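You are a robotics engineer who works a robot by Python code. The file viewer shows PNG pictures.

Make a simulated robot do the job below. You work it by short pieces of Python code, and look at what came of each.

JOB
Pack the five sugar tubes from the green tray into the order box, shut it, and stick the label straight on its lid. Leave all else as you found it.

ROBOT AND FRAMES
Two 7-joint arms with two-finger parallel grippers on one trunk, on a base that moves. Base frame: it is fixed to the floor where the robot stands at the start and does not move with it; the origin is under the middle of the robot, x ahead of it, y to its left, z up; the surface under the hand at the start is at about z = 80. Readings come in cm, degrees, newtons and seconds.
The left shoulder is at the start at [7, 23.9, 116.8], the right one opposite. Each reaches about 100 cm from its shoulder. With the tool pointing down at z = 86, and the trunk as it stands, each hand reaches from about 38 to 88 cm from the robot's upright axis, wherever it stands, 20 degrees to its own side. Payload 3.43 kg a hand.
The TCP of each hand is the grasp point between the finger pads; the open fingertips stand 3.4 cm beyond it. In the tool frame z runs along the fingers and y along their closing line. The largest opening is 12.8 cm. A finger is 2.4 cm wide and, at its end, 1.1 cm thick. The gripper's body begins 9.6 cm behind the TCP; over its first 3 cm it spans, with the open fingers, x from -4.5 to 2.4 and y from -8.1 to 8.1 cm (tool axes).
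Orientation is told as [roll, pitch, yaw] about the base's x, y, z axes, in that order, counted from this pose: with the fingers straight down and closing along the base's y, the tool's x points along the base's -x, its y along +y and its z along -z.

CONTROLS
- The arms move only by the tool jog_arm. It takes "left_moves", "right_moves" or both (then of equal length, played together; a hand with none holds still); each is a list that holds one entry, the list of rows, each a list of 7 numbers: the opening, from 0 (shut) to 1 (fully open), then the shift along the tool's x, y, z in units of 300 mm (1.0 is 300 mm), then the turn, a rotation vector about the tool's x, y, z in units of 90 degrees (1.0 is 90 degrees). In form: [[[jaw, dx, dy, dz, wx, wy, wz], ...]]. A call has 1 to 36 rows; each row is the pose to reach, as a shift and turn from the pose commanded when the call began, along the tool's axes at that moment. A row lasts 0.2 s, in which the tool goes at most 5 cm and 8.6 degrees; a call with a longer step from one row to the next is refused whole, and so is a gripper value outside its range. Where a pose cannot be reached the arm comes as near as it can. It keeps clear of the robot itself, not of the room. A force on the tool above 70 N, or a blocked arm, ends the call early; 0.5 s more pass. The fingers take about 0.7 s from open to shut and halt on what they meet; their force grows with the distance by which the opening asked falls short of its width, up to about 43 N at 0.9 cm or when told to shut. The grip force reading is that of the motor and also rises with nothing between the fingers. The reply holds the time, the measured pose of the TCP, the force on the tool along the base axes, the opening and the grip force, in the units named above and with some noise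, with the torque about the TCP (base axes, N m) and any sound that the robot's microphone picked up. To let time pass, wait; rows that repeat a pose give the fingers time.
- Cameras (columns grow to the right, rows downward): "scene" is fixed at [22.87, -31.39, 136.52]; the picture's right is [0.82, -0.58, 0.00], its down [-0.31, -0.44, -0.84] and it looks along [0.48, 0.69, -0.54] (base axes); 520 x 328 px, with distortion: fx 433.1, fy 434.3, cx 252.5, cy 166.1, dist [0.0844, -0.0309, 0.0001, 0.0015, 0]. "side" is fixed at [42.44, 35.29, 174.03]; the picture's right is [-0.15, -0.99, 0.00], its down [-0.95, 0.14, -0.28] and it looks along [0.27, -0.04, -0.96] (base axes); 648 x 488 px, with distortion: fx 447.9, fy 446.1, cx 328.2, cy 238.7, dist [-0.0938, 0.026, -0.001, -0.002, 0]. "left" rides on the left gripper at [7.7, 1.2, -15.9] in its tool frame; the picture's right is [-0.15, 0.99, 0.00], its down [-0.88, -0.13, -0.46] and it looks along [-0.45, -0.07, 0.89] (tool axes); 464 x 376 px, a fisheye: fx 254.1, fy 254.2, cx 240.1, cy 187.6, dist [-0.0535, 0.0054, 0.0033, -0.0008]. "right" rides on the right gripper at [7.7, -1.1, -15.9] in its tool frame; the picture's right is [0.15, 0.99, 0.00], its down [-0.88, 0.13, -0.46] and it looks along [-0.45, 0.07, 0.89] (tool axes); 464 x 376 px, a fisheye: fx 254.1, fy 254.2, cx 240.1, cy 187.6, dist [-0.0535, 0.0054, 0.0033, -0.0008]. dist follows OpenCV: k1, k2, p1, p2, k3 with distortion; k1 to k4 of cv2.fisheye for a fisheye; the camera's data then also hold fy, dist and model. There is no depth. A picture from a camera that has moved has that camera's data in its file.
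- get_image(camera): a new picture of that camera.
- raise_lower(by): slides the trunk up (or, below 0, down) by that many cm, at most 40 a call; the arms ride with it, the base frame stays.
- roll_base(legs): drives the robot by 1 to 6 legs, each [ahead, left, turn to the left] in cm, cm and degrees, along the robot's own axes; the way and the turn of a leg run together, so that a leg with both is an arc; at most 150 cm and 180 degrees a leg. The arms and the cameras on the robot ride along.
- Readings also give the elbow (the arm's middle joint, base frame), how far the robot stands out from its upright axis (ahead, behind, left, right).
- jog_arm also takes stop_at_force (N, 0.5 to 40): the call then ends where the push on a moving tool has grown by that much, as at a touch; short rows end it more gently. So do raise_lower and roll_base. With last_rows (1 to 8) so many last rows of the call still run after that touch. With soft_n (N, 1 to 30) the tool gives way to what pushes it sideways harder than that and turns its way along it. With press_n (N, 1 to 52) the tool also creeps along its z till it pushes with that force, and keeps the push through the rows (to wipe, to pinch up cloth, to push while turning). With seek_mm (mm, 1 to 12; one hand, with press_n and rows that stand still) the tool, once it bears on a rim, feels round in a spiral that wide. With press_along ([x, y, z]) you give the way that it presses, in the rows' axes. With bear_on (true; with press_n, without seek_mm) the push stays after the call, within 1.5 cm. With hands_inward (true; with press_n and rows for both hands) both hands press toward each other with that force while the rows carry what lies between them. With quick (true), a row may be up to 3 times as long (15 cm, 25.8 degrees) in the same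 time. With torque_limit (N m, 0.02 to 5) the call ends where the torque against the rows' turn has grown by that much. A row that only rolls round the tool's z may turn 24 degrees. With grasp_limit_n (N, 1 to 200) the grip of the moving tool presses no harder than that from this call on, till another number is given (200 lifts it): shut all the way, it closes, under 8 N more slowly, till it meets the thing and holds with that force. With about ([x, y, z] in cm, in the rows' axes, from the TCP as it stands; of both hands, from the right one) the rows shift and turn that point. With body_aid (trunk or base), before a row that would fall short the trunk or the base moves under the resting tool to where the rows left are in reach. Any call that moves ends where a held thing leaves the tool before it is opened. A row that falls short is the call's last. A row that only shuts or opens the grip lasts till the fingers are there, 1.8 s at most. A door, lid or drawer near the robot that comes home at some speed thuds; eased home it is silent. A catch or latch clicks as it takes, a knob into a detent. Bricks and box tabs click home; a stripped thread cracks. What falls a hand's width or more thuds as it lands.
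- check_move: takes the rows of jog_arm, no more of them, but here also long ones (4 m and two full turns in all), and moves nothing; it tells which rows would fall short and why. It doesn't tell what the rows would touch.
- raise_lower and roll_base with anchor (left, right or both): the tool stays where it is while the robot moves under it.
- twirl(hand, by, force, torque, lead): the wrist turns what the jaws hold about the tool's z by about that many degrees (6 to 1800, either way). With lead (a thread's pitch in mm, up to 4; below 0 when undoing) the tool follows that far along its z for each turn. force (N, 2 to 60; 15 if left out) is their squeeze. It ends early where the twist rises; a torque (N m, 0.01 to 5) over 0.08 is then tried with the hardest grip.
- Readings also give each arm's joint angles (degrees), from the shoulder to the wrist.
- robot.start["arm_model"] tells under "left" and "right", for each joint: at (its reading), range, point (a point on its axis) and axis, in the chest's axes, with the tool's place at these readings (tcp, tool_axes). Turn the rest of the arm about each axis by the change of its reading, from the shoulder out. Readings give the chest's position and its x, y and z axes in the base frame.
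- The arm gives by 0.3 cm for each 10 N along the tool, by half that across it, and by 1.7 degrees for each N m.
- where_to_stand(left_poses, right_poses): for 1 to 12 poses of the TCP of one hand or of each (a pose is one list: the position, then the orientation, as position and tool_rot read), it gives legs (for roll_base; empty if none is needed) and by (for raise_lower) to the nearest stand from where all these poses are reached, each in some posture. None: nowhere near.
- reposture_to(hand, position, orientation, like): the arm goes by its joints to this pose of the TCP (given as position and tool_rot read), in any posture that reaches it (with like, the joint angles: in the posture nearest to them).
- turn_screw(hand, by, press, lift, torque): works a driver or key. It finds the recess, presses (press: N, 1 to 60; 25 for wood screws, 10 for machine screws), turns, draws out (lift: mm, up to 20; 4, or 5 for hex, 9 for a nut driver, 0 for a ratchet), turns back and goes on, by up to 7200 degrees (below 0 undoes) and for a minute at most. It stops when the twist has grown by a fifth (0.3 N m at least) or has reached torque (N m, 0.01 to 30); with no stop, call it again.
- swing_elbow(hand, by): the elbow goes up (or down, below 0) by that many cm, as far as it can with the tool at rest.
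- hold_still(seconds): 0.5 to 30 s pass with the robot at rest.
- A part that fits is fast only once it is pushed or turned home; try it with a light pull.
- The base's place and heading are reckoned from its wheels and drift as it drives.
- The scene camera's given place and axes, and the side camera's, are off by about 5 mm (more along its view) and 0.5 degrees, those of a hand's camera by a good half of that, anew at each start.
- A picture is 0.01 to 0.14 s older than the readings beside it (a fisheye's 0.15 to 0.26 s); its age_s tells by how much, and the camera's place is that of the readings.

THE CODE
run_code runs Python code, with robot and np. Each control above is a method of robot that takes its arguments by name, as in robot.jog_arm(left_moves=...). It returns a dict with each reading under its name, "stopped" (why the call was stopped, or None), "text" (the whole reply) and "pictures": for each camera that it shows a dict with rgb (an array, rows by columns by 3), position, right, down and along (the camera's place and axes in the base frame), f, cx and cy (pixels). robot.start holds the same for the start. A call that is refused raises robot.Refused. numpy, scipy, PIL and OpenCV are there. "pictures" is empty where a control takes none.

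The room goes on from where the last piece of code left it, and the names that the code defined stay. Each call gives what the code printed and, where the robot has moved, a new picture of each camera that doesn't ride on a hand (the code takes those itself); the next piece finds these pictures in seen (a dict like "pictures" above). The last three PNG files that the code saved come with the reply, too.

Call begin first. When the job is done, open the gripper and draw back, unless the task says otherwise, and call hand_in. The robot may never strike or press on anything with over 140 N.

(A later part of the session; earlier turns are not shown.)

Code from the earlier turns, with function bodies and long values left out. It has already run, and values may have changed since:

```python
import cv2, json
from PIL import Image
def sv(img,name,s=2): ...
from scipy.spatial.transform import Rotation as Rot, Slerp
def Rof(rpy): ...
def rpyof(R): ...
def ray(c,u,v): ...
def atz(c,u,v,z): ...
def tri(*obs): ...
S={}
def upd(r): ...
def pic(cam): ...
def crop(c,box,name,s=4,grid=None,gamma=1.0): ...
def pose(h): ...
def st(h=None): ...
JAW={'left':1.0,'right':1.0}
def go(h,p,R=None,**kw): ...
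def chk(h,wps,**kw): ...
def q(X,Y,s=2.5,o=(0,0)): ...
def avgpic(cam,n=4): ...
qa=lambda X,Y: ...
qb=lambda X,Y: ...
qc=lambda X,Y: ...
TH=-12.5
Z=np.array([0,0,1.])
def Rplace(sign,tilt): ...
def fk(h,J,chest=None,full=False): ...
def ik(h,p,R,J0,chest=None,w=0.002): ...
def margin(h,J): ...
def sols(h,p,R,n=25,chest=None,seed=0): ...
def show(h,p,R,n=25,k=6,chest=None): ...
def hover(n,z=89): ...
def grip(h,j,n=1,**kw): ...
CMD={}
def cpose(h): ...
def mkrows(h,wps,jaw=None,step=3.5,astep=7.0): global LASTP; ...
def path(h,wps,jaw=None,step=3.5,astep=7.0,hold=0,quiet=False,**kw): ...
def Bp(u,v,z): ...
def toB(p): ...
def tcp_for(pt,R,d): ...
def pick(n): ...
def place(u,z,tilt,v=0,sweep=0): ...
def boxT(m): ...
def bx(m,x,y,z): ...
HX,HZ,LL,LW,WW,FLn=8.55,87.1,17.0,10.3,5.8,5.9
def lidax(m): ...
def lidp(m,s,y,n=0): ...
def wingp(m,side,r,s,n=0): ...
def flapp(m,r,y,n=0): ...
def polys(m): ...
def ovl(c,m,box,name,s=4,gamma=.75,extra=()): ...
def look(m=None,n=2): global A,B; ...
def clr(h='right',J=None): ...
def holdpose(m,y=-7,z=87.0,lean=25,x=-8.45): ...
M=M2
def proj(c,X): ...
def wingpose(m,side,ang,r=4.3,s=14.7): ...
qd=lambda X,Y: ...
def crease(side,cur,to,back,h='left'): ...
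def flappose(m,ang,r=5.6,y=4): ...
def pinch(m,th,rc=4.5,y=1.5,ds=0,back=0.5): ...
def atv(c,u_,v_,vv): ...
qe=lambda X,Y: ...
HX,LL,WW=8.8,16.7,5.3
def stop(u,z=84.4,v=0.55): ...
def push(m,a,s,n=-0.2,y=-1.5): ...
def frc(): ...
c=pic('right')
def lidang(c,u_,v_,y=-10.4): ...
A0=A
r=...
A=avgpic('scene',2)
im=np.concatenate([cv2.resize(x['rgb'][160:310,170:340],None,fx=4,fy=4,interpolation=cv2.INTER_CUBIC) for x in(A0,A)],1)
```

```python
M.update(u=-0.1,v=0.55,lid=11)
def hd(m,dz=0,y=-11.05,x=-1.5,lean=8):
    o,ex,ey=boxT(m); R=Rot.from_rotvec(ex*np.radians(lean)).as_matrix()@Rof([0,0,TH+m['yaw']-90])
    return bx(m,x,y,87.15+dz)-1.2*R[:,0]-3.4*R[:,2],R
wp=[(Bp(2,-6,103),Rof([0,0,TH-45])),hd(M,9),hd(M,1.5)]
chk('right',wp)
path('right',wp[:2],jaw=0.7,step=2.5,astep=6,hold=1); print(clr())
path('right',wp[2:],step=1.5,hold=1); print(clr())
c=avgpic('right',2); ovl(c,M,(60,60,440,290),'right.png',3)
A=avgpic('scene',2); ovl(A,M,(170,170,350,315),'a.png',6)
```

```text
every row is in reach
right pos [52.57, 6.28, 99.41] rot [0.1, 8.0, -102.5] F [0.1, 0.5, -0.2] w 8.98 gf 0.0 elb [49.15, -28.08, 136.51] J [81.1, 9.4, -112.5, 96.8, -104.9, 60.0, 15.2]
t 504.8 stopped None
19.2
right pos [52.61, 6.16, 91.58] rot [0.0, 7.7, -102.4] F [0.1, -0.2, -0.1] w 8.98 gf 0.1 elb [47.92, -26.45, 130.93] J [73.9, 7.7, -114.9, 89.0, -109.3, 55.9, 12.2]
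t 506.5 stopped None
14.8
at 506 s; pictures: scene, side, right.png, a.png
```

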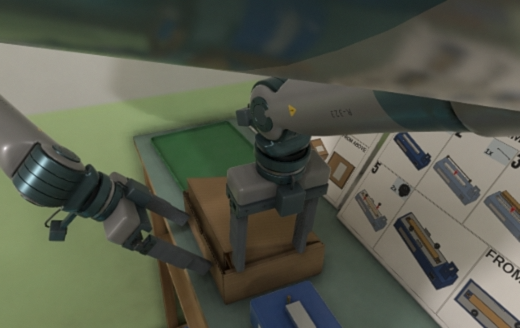

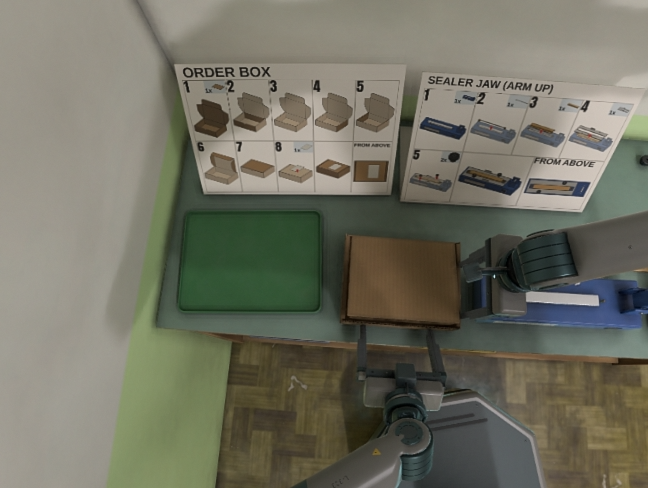

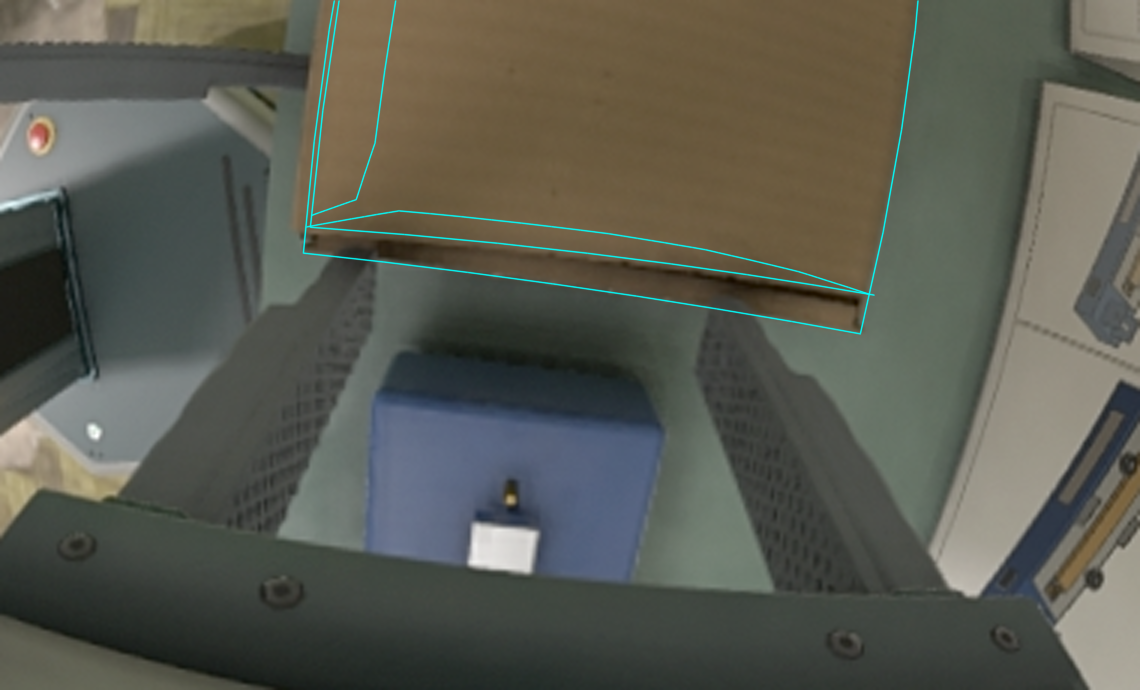

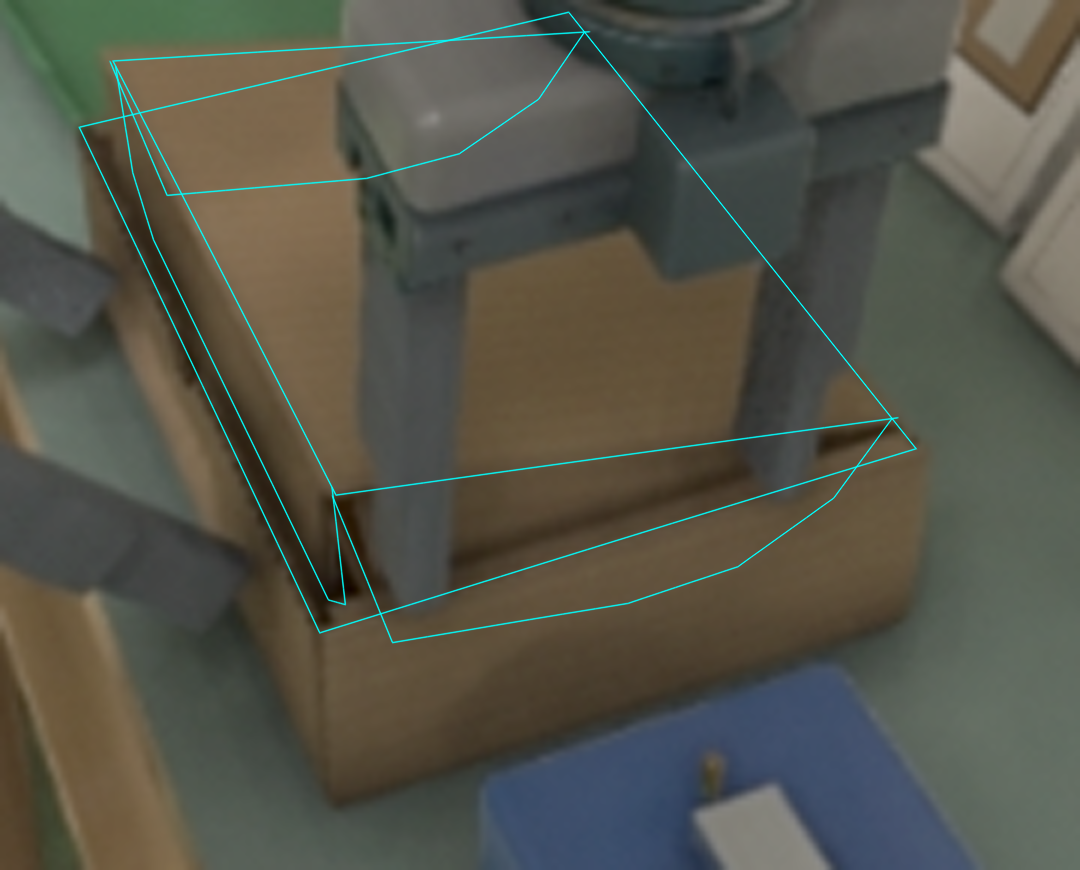

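```python
r=upd(robot.swing_elbow(hand='right',by=7)); print(clr())
go('right',*hd(M,-0.5),step=.25,stop_at_force=3)
p,R=pose('right')
r=upd(robot.jog_arm(right_moves=[[[JAW['right'],0,0,0,0,0,0]]*6],press_n=14,press_along=list(map(float,R.T@[0,0,-1])),bear_on=True)); CMD.pop('right',None)
st('right'); frc(); print(toB(S['right_position']))
c=avgpic('right',2); ovl(c,None,(60,60,440,290),'right.png',3)
```

```text
24.2
right pos [52.56, 6.39, 90.18] rot [0.0, 7.7, -102.4] F [-0.9, -1.0, 0.3] w 8.98 gf 0.1 elb [48.63, -24.13, 133.93] J [78.5, 3.8, -124.7, 87.2, -104.8, 47.0, 15.0]
t 509.9 stopped stopped in row 8 (right hand): the force on the tool changed by as much as was asked; the commanded pose now lies on the row's line, as far along as the tool got
right pos [52.56, 6.39, 90.0] rot [0.0, 8.2, -102.3] F [-1.9, 0.1, 14.1] w 8.98 gf 0.1 elb [48.47, -23.85, 133.53] J [78.2, 3.9, -124.6, 86.8, -104.9, 46.7, 14.6]
t 511.3 stopped None
L [-0.5, -0.3, 0.1] R [-2.2, -1.1, 14.4] 18.4
[ -1.58 -12.06  90.  ]
at 512 s; pictures: scene, side, right.png
```

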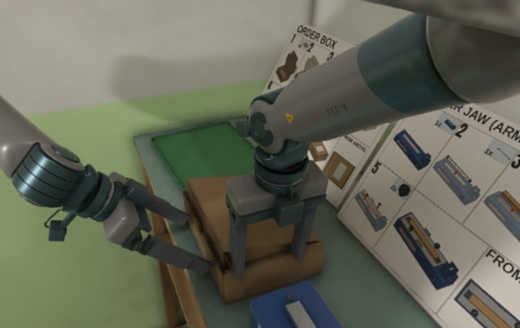

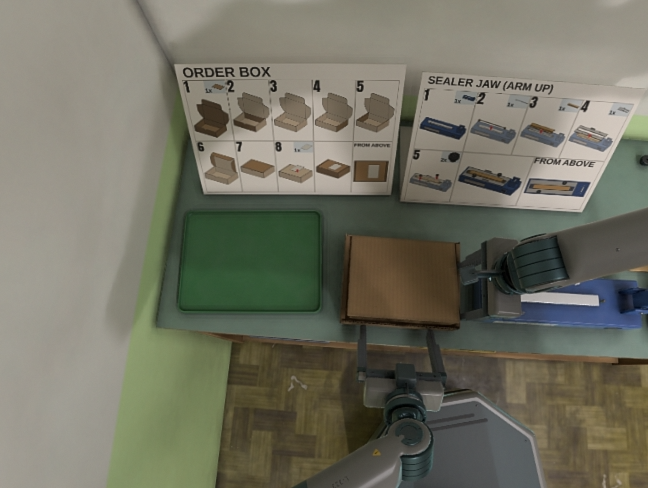

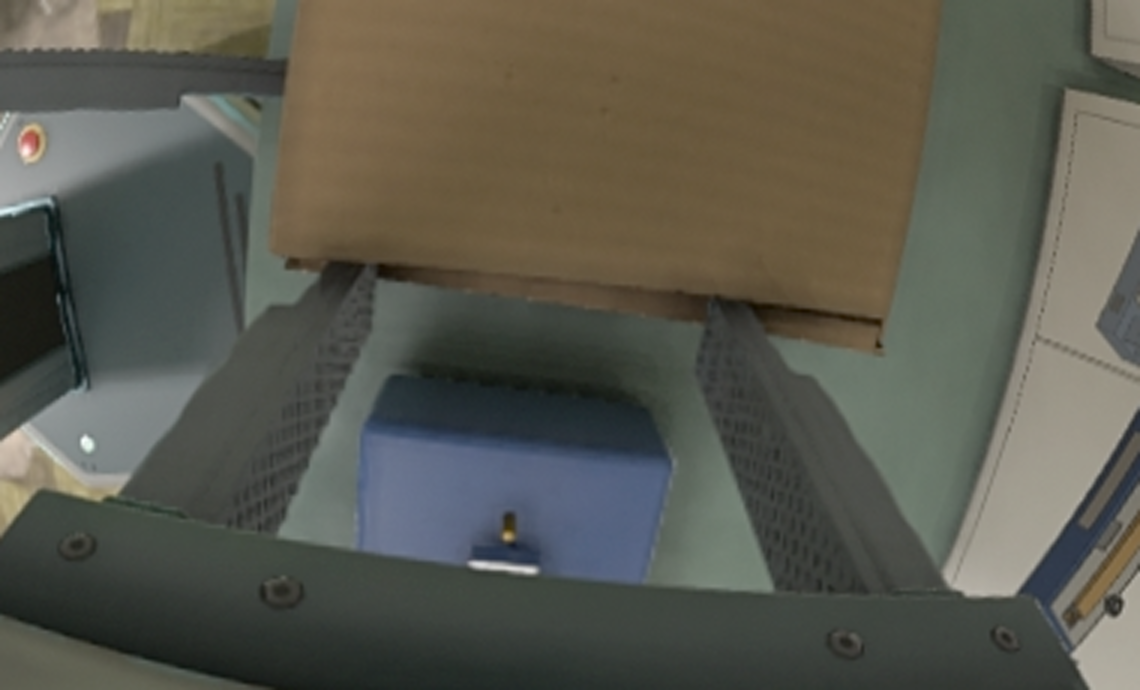

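```python
HZ=86.9; M.update(lid=12)
def wedge(m,a,s,n,w=4.0,beta=45,y=2.0):
    o,ex,ey=boxT(m); b=np.radians(beta); z=ex*np.cos(b)-Z*np.sin(b); yy=np.cross(z,ey)
    return lidp(dict(m,lid=a),s,y,n)+w/2*yy-3.4*z,np.c_[ey,yy,z],w/12.82
p,R,j=wedge(M,12,18.5,1.6)
wp=[stop(-13,84.4),stop(-15,92),(p-3*R[:,2]+[0,0,1],R)]
chk('left',wp+[(p,R)]+[wedge(M,a,15.8,1.7)[:2] for a in (12,40,70,108)])
path('left',wp[:2],step=2,quiet=True)
path('left',wp[2:],jaw=j,astep=6,hold=2,quiet=True)
go('left',p,R,step=1,stop_at_force=3)
c=avgpic('left',2); ovl(c,M,(120,40,400,290),'left.png',4); frc()
```

```text
every row is in reach
left pos [46.75, 22.78, 92.93] rot [45.2, 0.0, -102.7] F [-0.2, 0.2, 0.5] w 3.96 gf 0.1 elb [25.27, 56.57, 123.36] J [42.6, 54.3, -101.1, 125.5, -13.4, -63.6, 1.8]
t 521.2 stopped None
L [-0.3, 0.9, 0.5] R [-2.0, -1.5, 14.1] 18.5
at 522 s; pictures: scene, side, left.png
```

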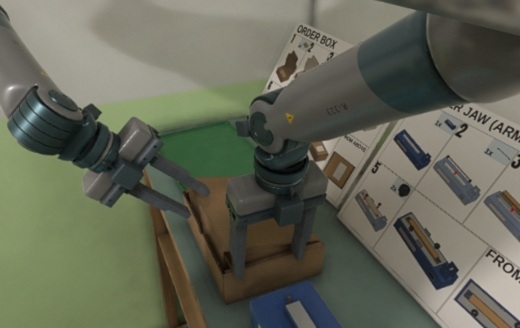

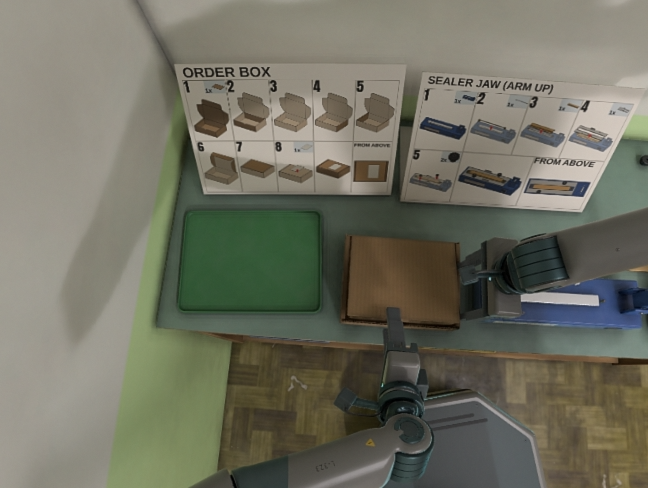

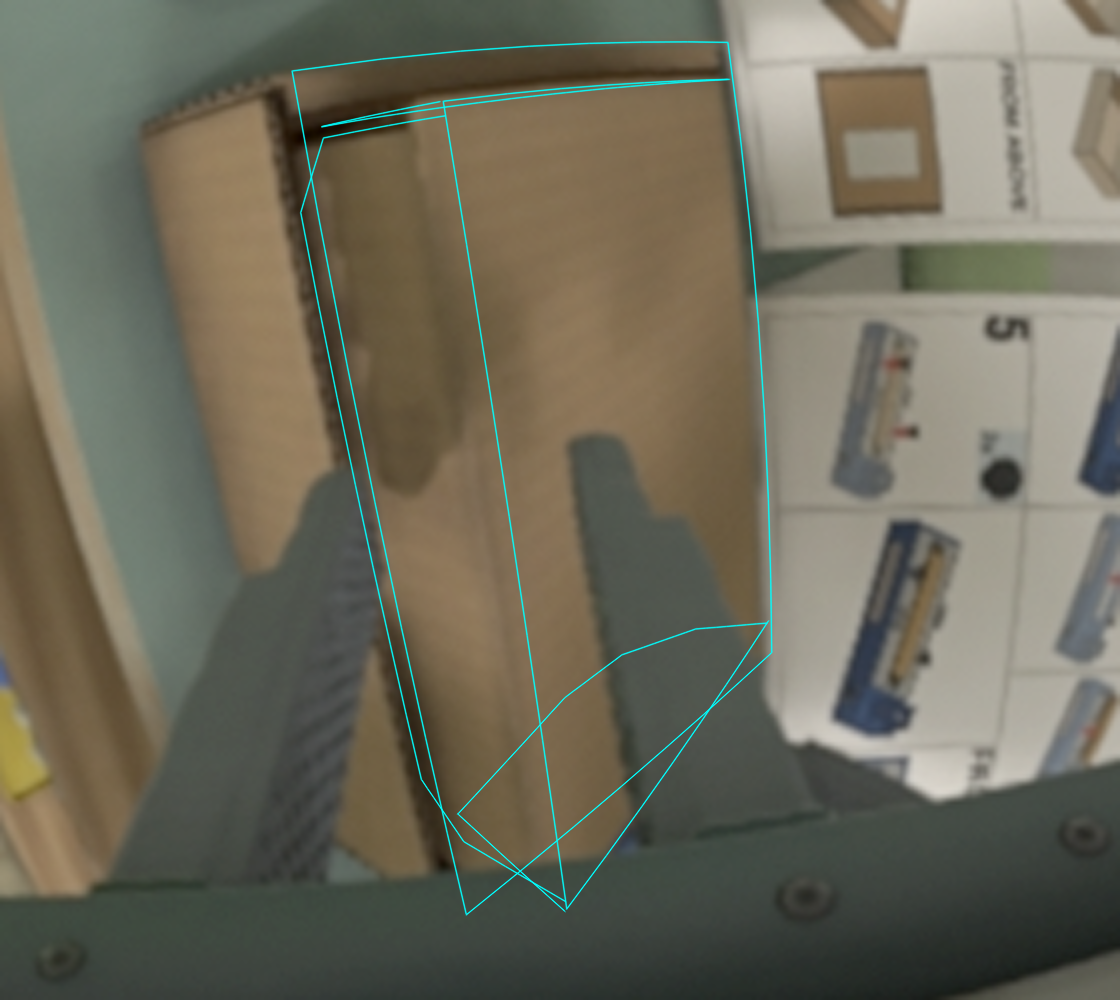

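```python
path('left',[wedge(M,11.5,17.2,1.6),wedge(M,11.5,16.0,1.6)],step=.25,hold=2,stop_at_force=5); frc()
p,R=pose('left'); tip=p+3.4*R[:,2]-2*R[:,1]; h,es,ey,en=lidax(dict(M,lid=11.5)); print((tip-h)@es,(tip-h)@en)
c=avgpic('left',1); ovl(c,None,(120,40,400,290),'b.png',3)
path('left',[wedge(M,a,16.0,1.6) for a in np.arange(13,41,1.5)],hold=1,stop_at_force=8); frc()
c=avgpic('left',1); ovl(c,dict(M,lid=40),(120,40,400,290),'left.png',3)
```

```text
left pos [49.0, 22.11, 92.31] rot [45.0, -0.1, -102.6] F [-2.4, 0.0, 0.2] w 3.99 gf 0.6 elb [27.07, 55.65, 123.53] J [45.2, 52.2, -101.7, 122.5, -10.7, -62.2, 1.8]
t 524.6 stopped None
L [-1.2, 0.0, 0.7] R [-1.1, -1.9, 13.1] 18.4
16.166093443844954 1.6545877989787054
left pos [51.81, 21.58, 99.78] rot [45.0, -0.1, -102.6] F [-1.7, -0.5, 0.7] w 3.99 gf 0.2 elb [28.81, 56.73, 126.9] J [52.6, 53.9, -98.5, 129.4, 0.5, -66.2, -4.1]
t 529.5 stopped None
L [-0.9, 0.0, 0.4] R [-1.9, -0.3, 12.6] 18.4
at 530 s; pictures: scene, side, b.png, left.png
```

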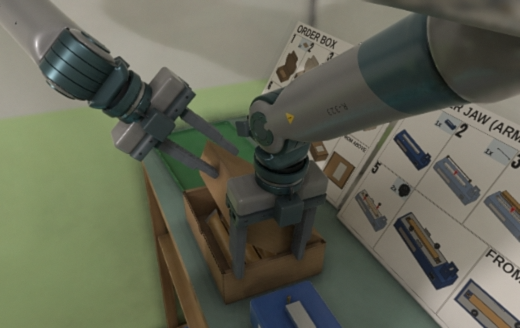

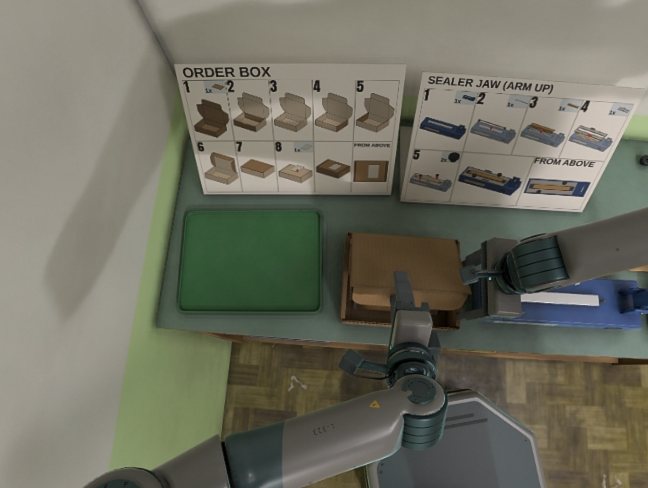

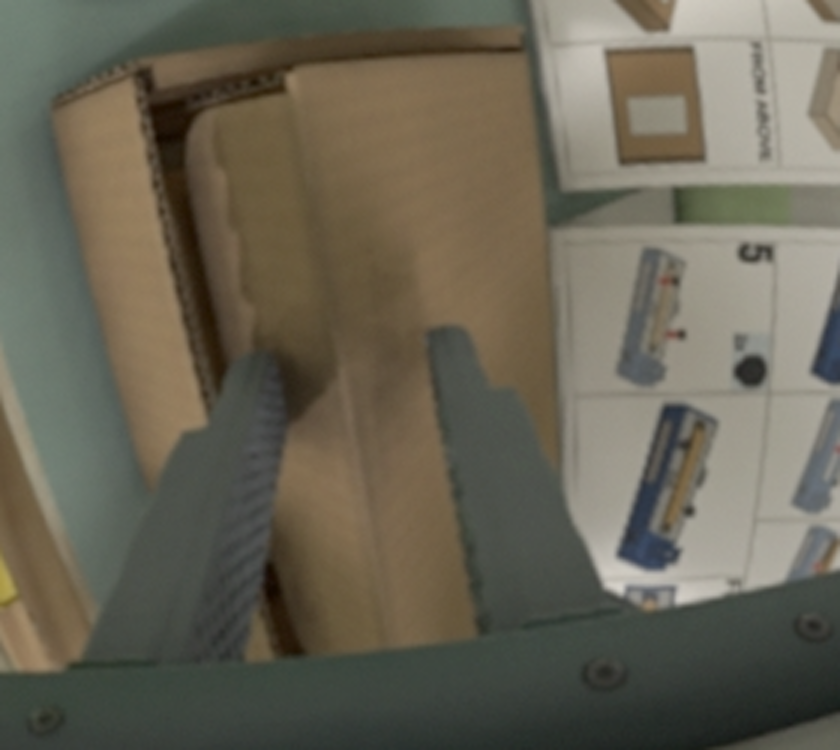

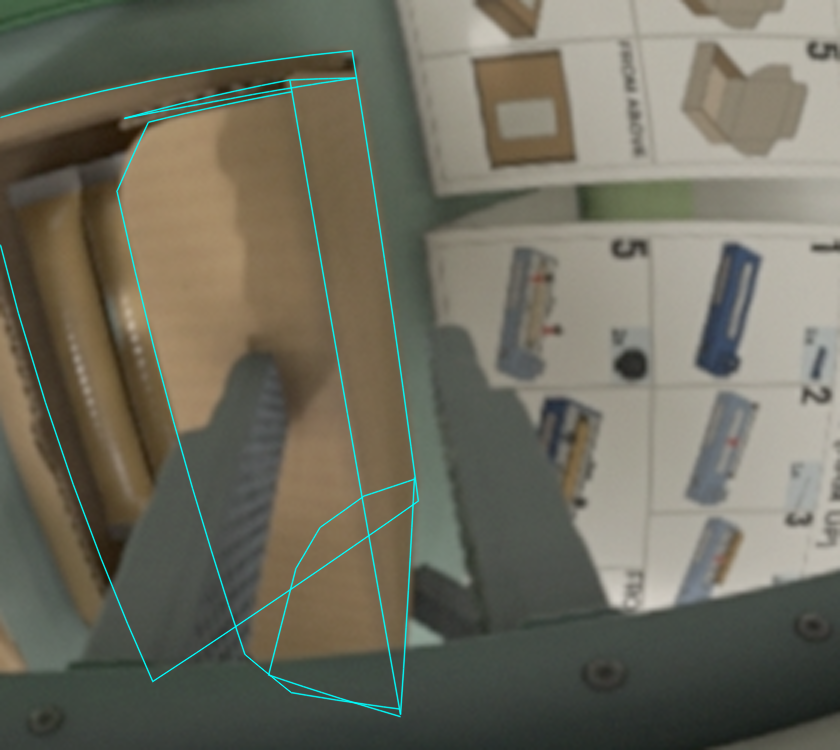

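```python
path('left',[wedge(M,a,15.8,1.6) for a in np.arange(42,75,2)],hold=1,stop_at_force=8); frc()
c=avgpic('left',1); ovl(c,dict(M,lid=74),(120,40,400,290),'b.png',3)
path('left',[wedge(M,a,15.8,1.6) for a in np.arange(76,107,2)],hold=1,stop_at_force=8); frc()
c=avgpic('left',1); ovl(c,dict(M,lid=106),(120,40,400,290),'left.png',3)
```

```text
left pos [59.02, 19.95, 105.42] rot [44.7, 0.0, -102.7] F [-0.8, 0.2, 1.8] w 3.98 gf 0.2 elb [33.34, 55.17, 130.0] J [63.0, 50.5, -95.4, 125.4, 15.3, -65.6, -9.7]
t 534.3 stopped None
L [-1.2, 0.6, 1.6] R [-2.0, -1.7, 12.9] 18.4
left pos [67.78, 18.07, 106.55] rot [45.0, 0.0, -102.5] F [0.3, -0.9, 4.0] w 3.96 gf 0.0 elb [37.44, 51.4, 131.37] J [68.2, 44.2, -94.2, 112.3, 23.4, -59.7, -14.8]
t 539.0 stopped None
L [-0.6, -0.7, 3.2] R [-1.5, -1.1, 12.7] 18.3
at 540 s; pictures: scene, side, b.png, left.png
```

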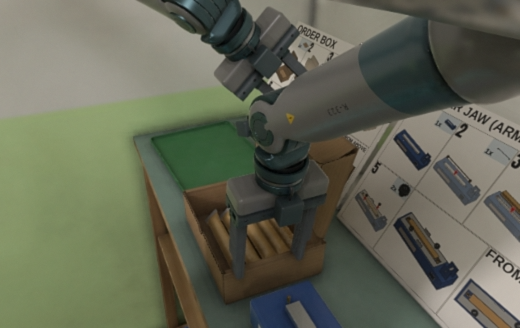

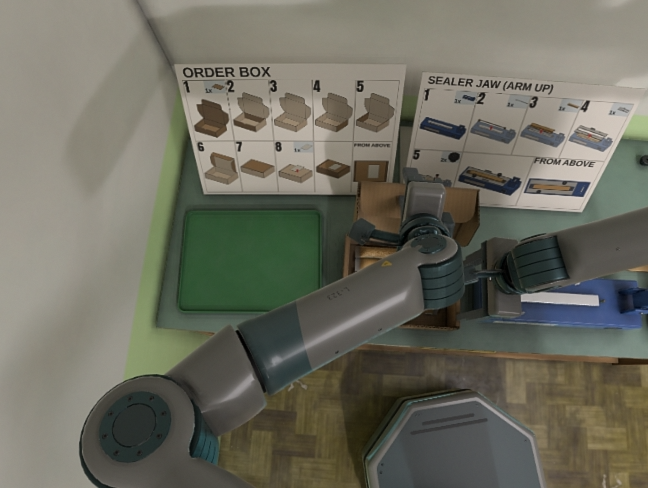

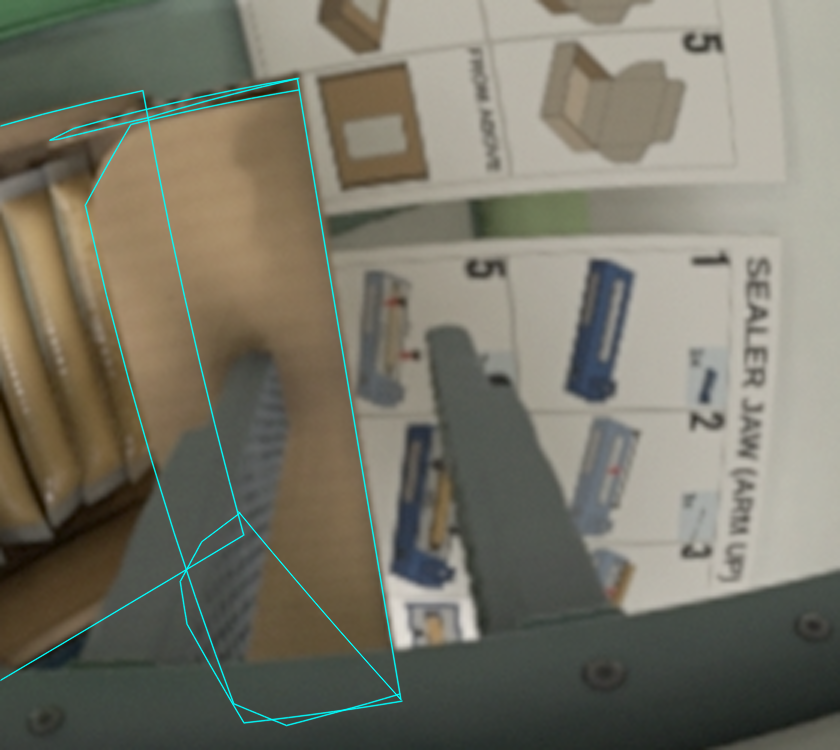

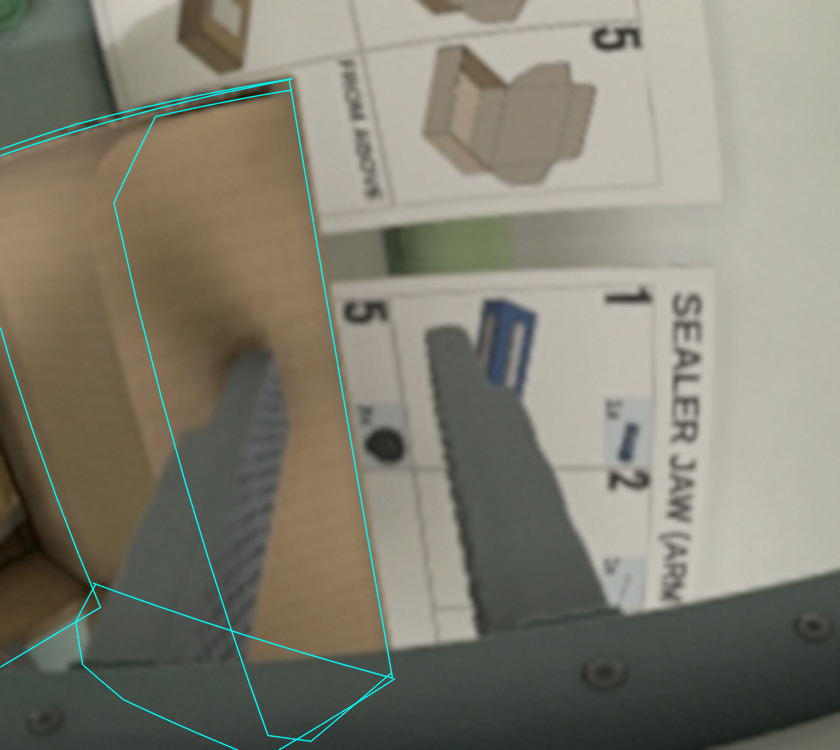

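```python
path('left',[wedge(M,a,15.9,1.6) for a in (108,110,112,114,112,110,107,104,101,98,96)]+[wedge(M,96,s,1.6) for s in(16.5,17.5,19,21)],hold=1); frc()
M.update(lid=92,fl=104)
path('left',[flappose(M,70,13,y=3)],jaw=0.3,step=2,astep=5,hold=1)
c=avgpic('left',2); ovl(c,M,(80,40,400,290),'left.png',4)
B=avgpic('side',2); ovl(B,M,(315,180,520,340),'b.png',5)
```

```text
left pos [65.5, 18.52, 111.73] rot [44.9, 0.0, -102.5] F [0.7, 0.0, -0.1] w 3.98 gf 0.1 elb [36.87, 53.45, 134.22] J [72.3, 47.2, -93.5, 119.8, 27.5, -64.6, -14.9]
t 543.1 stopped None
L [0.1, 0.1, 0.4] R [-1.0, 0.1, 13.8] 18.4
left pos [54.81, 21.84, 108.34] rot [67.8, -0.1, -102.5] F [0.1, 0.4, 0.0] w 3.85 gf 0.1 elb [26.3, 58.38, 126.37] J [48.9, 57.4, -95.1, 133.4, -25.1, -66.7, 3.8]
t 545.4 stopped None
at 545 s; pictures: scene, side, left.png, b.png
```

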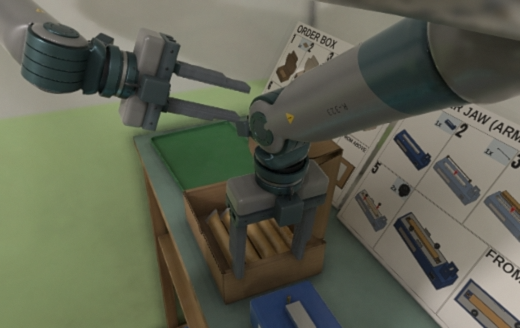

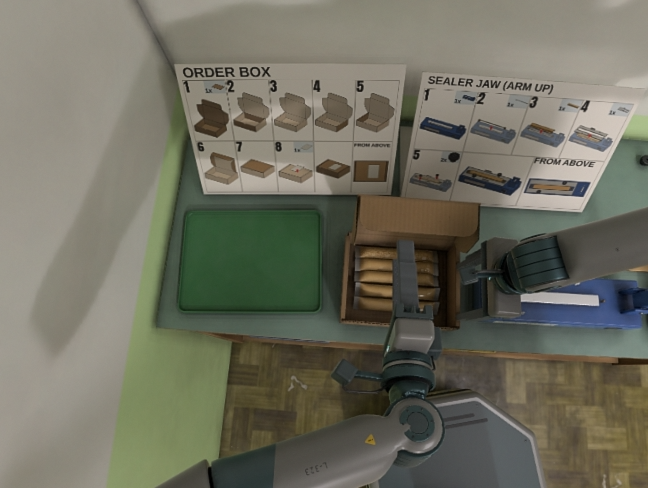

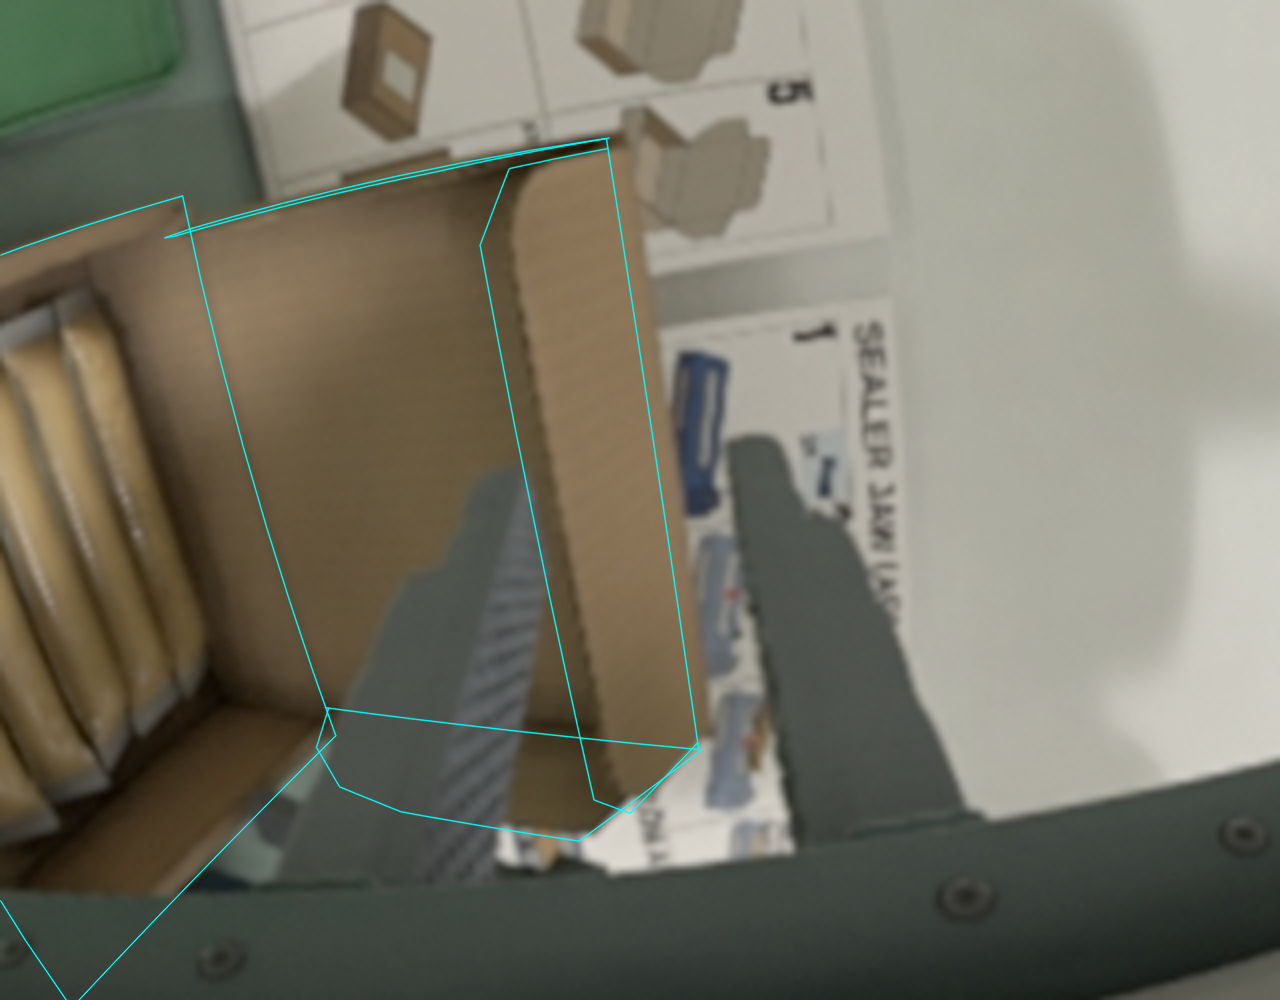

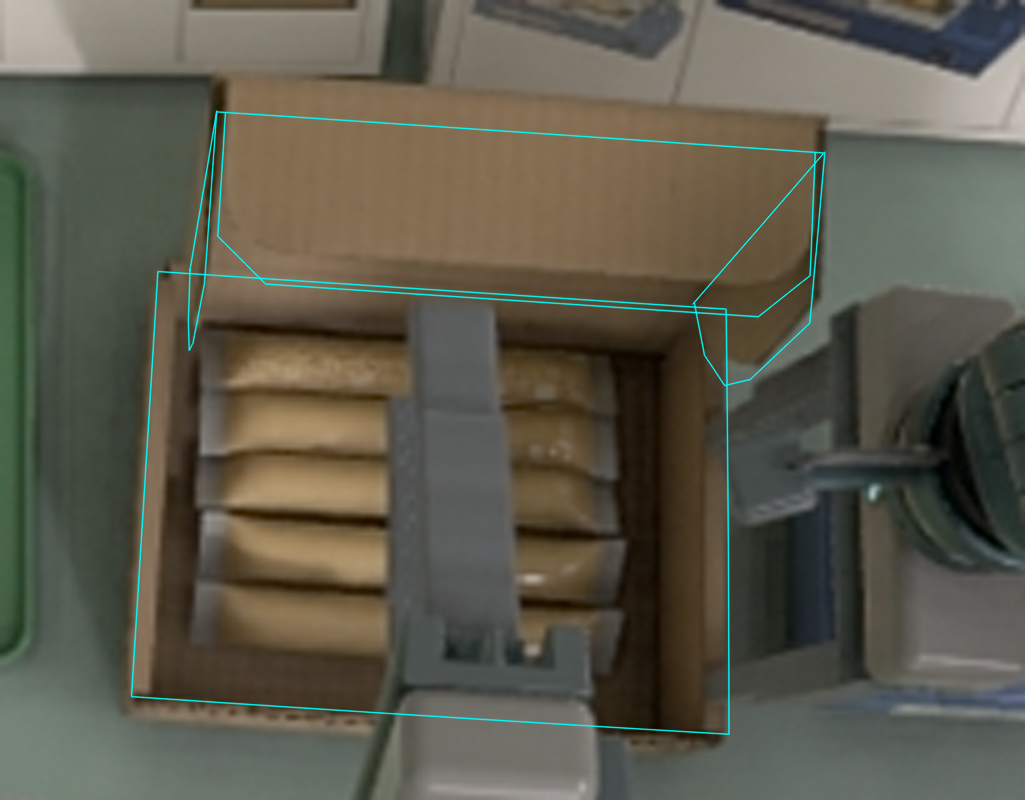

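```python
M.update(lid=95.3,fl=103); LL=16.75
path('left',[flappose(M,103,12,y=3.5)],jaw=0.25,step=2,astep=5,hold=1)
c=avgpic('left',1); ovl(c,M,(80,40,400,290),'a.png',3)
go('left',*flappose(M,103,5.6,y=3.5),step=.8,stop_at_force=3); assert S['stopped'] is None
grip('left',0.04,n=2)
c=avgpic('left',1); ovl(c,M,(80,40,400,290),'b.png',3)
```

```text
left pos [55.94, 21.85, 101.91] rot [97.6, -0.1, -102.7] F [0.0, 0.0, 0.5] w 3.25 gf 0.1 elb [24.09, 53.49, 118.02] J [33.1, 47.7, -94.8, 105.1, -76.9, -70.6, 35.2]
t 547.0 stopped None
left pos [61.9, 20.78, 102.87] rot [97.5, -0.2, -102.5] F [0.0, -0.8, 0.2] w 3.25 gf 0.1 elb [26.77, 51.75, 118.24] J [37.6, 44.5, -92.7, 100.2, -72.6, -65.7, 36.0]
t 550.0 stopped None
left pos [62.1, 20.81, 102.85] rot [97.5, -0.2, -102.5] F [-0.2, -0.6, 0.4] w 0.58 gf 0.0 elb [26.85, 51.66, 117.98] J [37.6, 44.6, -92.6, 100.3, -72.6, -65.6, 35.9]
t 551.9 stopped None
at 552 s; pictures: scene, side, a.png, b.png
```

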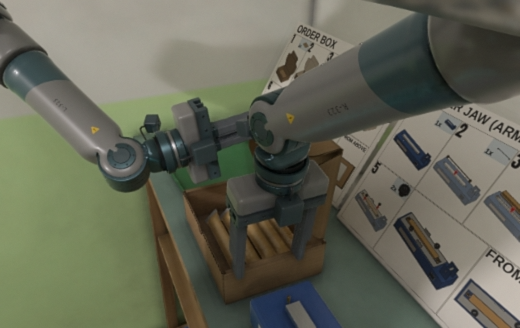

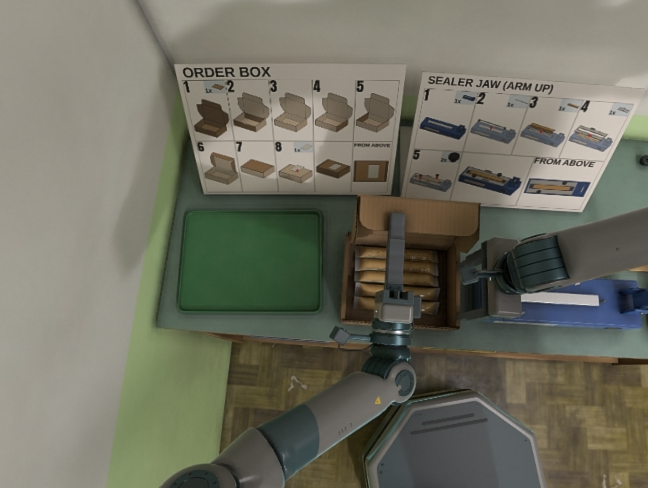

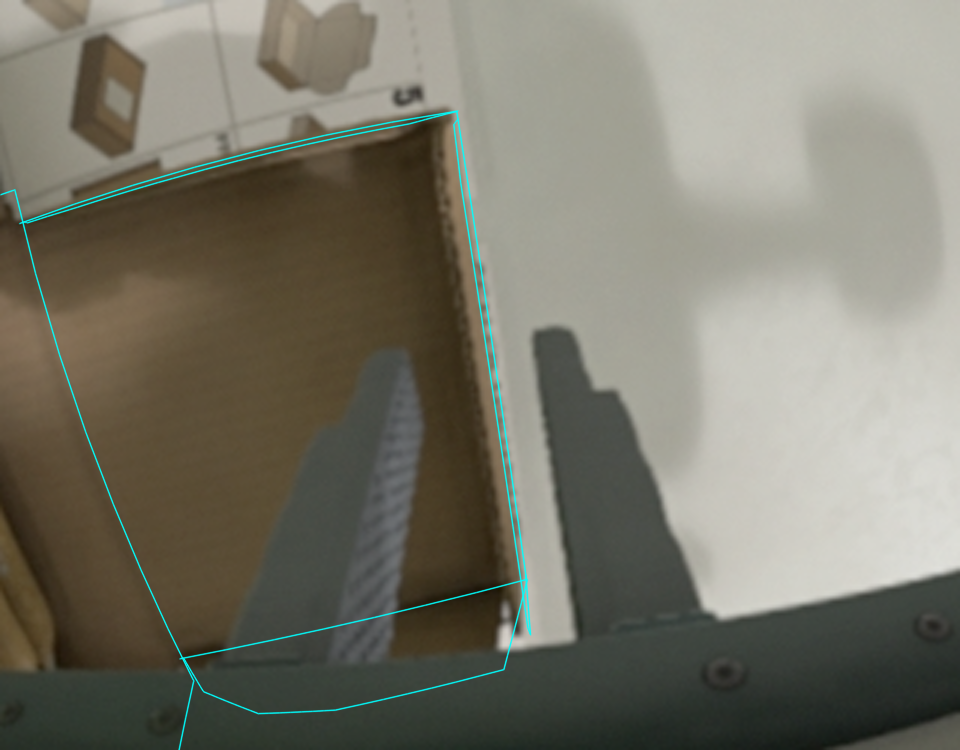

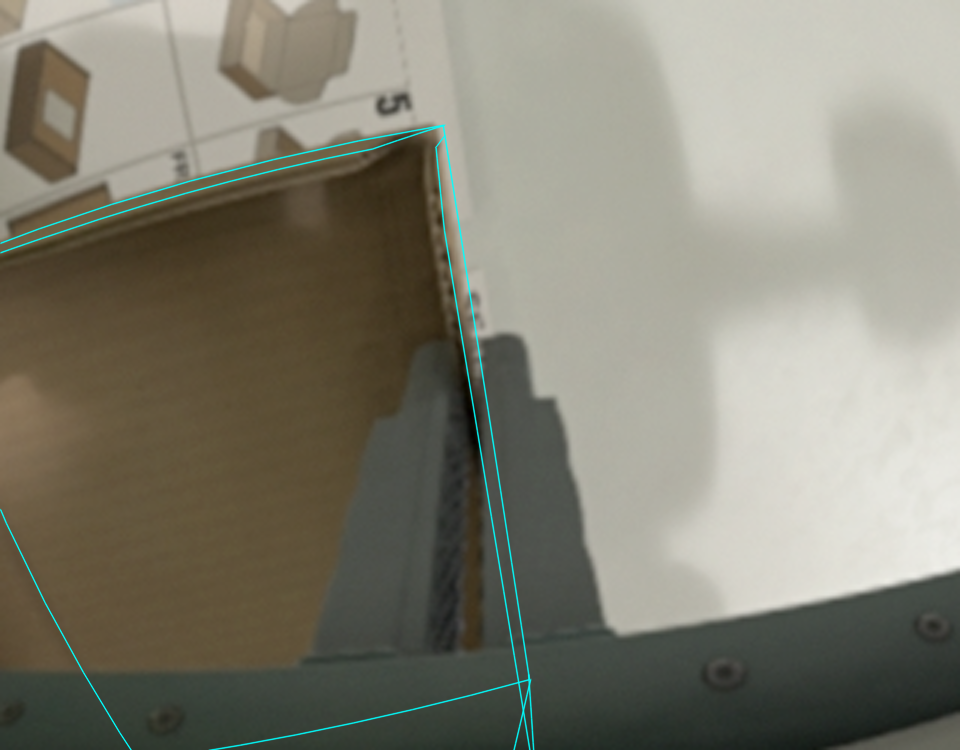

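```python
for a0,a1 in((103,58),(58,10)):
    r=path('left',[flappose(M,a,5.6,y=3.5) for a in np.arange(a0-3,a1-1,-3)],hold=2); print(S['left_ft_torque']); frc()
c=avgpic('left',1); ovl(c,dict(M,fl=10),(80,40,400,290),'a.png',3)
```

```text
left pos [63.27, 20.64, 106.93] rot [53.1, 0.1, -102.4] F [1.1, 0.0, 2.2] w 0.57 gf 3.9 elb [33.43, 54.98, 131.16] J [64.2, 50.7, -97.2, 121.3, 6.0, -60.2, -5.1]
t 555.6 stopped None
[-0.06, -0.15, -0.02]
L [0.8, 0.3, 1.5] R [-0.8, -1.6, 14.0] 18.6
left pos [67.4, 19.77, 109.85] rot [5.6, 0.0, -102.5] F [3.7, 2.7, 13.9] w 0.83 gf 14.9 elb [43.94, 45.88, 140.68] J [85.5, 34.8, -99.3, 90.5, 82.0, -74.1, -45.1]
t 560.1 stopped None
[-0.01, -0.47, -0.01]
L [3.3, 2.1, 13.3] R [-0.6, -0.8, 12.5] 18.5
at 561 s; pictures: scene, side, a.png
```

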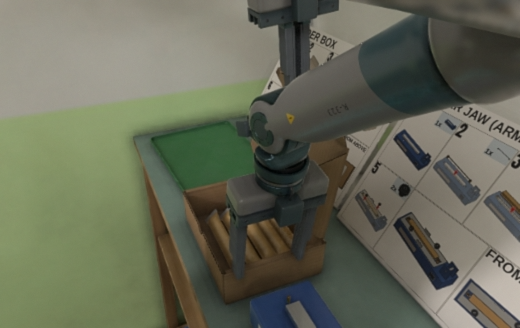

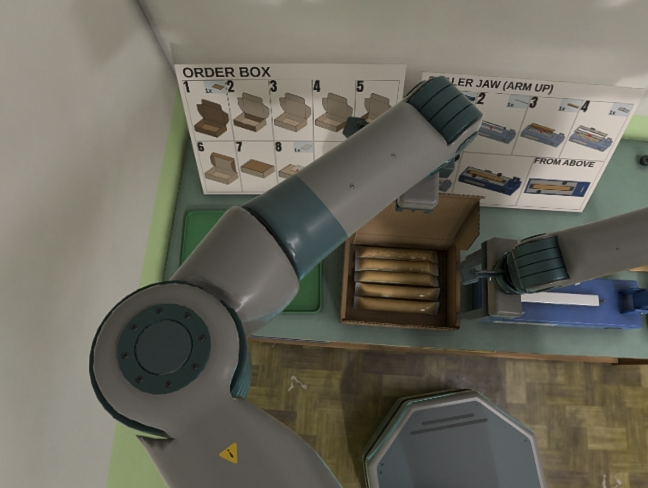

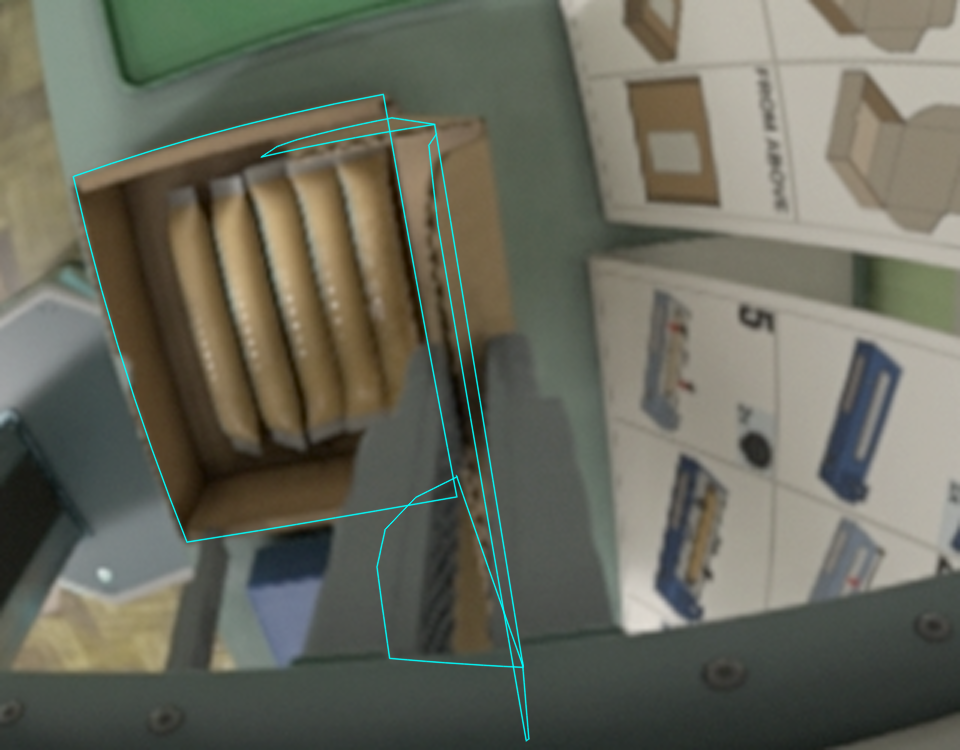

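```python
r=path('left',[flappose(M,a,5.7,y=3.5) for a in np.arange(14,51,4)],hold=1); frc()
grip('left',0.25,n=2)
path('left',[flappose(M,55,13,y=3.5)],step=1.5,hold=1)
M.update(fl=55)
c=avgpic('left',2); ovl(c,M,(80,40,400,290),'left.png',4)
B=avgpic('side',2); ovl(B,M,(315,180,520,340),'b.png',5)
```

```text
left pos [63.61, 20.5, 107.77] rot [44.8, 0.1, -102.2] F [0.9, 2.3, 5.5] w 0.63 gf 6.6 elb [35.69, 54.25, 134.13] J [71.6, 49.1, -100.0, 120.0, 21.1, -61.1, -9.7]
t 563.1 stopped None
L [0.4, 1.4, 5.7] R [-2.0, -1.0, 14.8] 18.4
left pos [63.58, 20.51, 107.8] rot [44.8, 0.1, -102.2] F [-0.3, 0.2, -0.1] w 3.18 gf 0.0 elb [35.71, 54.3, 134.13] J [71.5, 49.3, -100.0, 120.3, 21.1, -61.2, -9.6]
t 565.2 stopped None
left pos [57.99, 21.73, 111.79] rot [49.5, -0.3, -102.2] F [-0.9, -0.3, -0.3] w 3.18 gf 0.0 elb [31.74, 57.42, 134.55] J [69.7, 55.7, -98.5, 133.5, 13.8, -67.4, -6.2]
t 566.7 stopped None
at 567 s; pictures: scene, side, left.png, b.png
```

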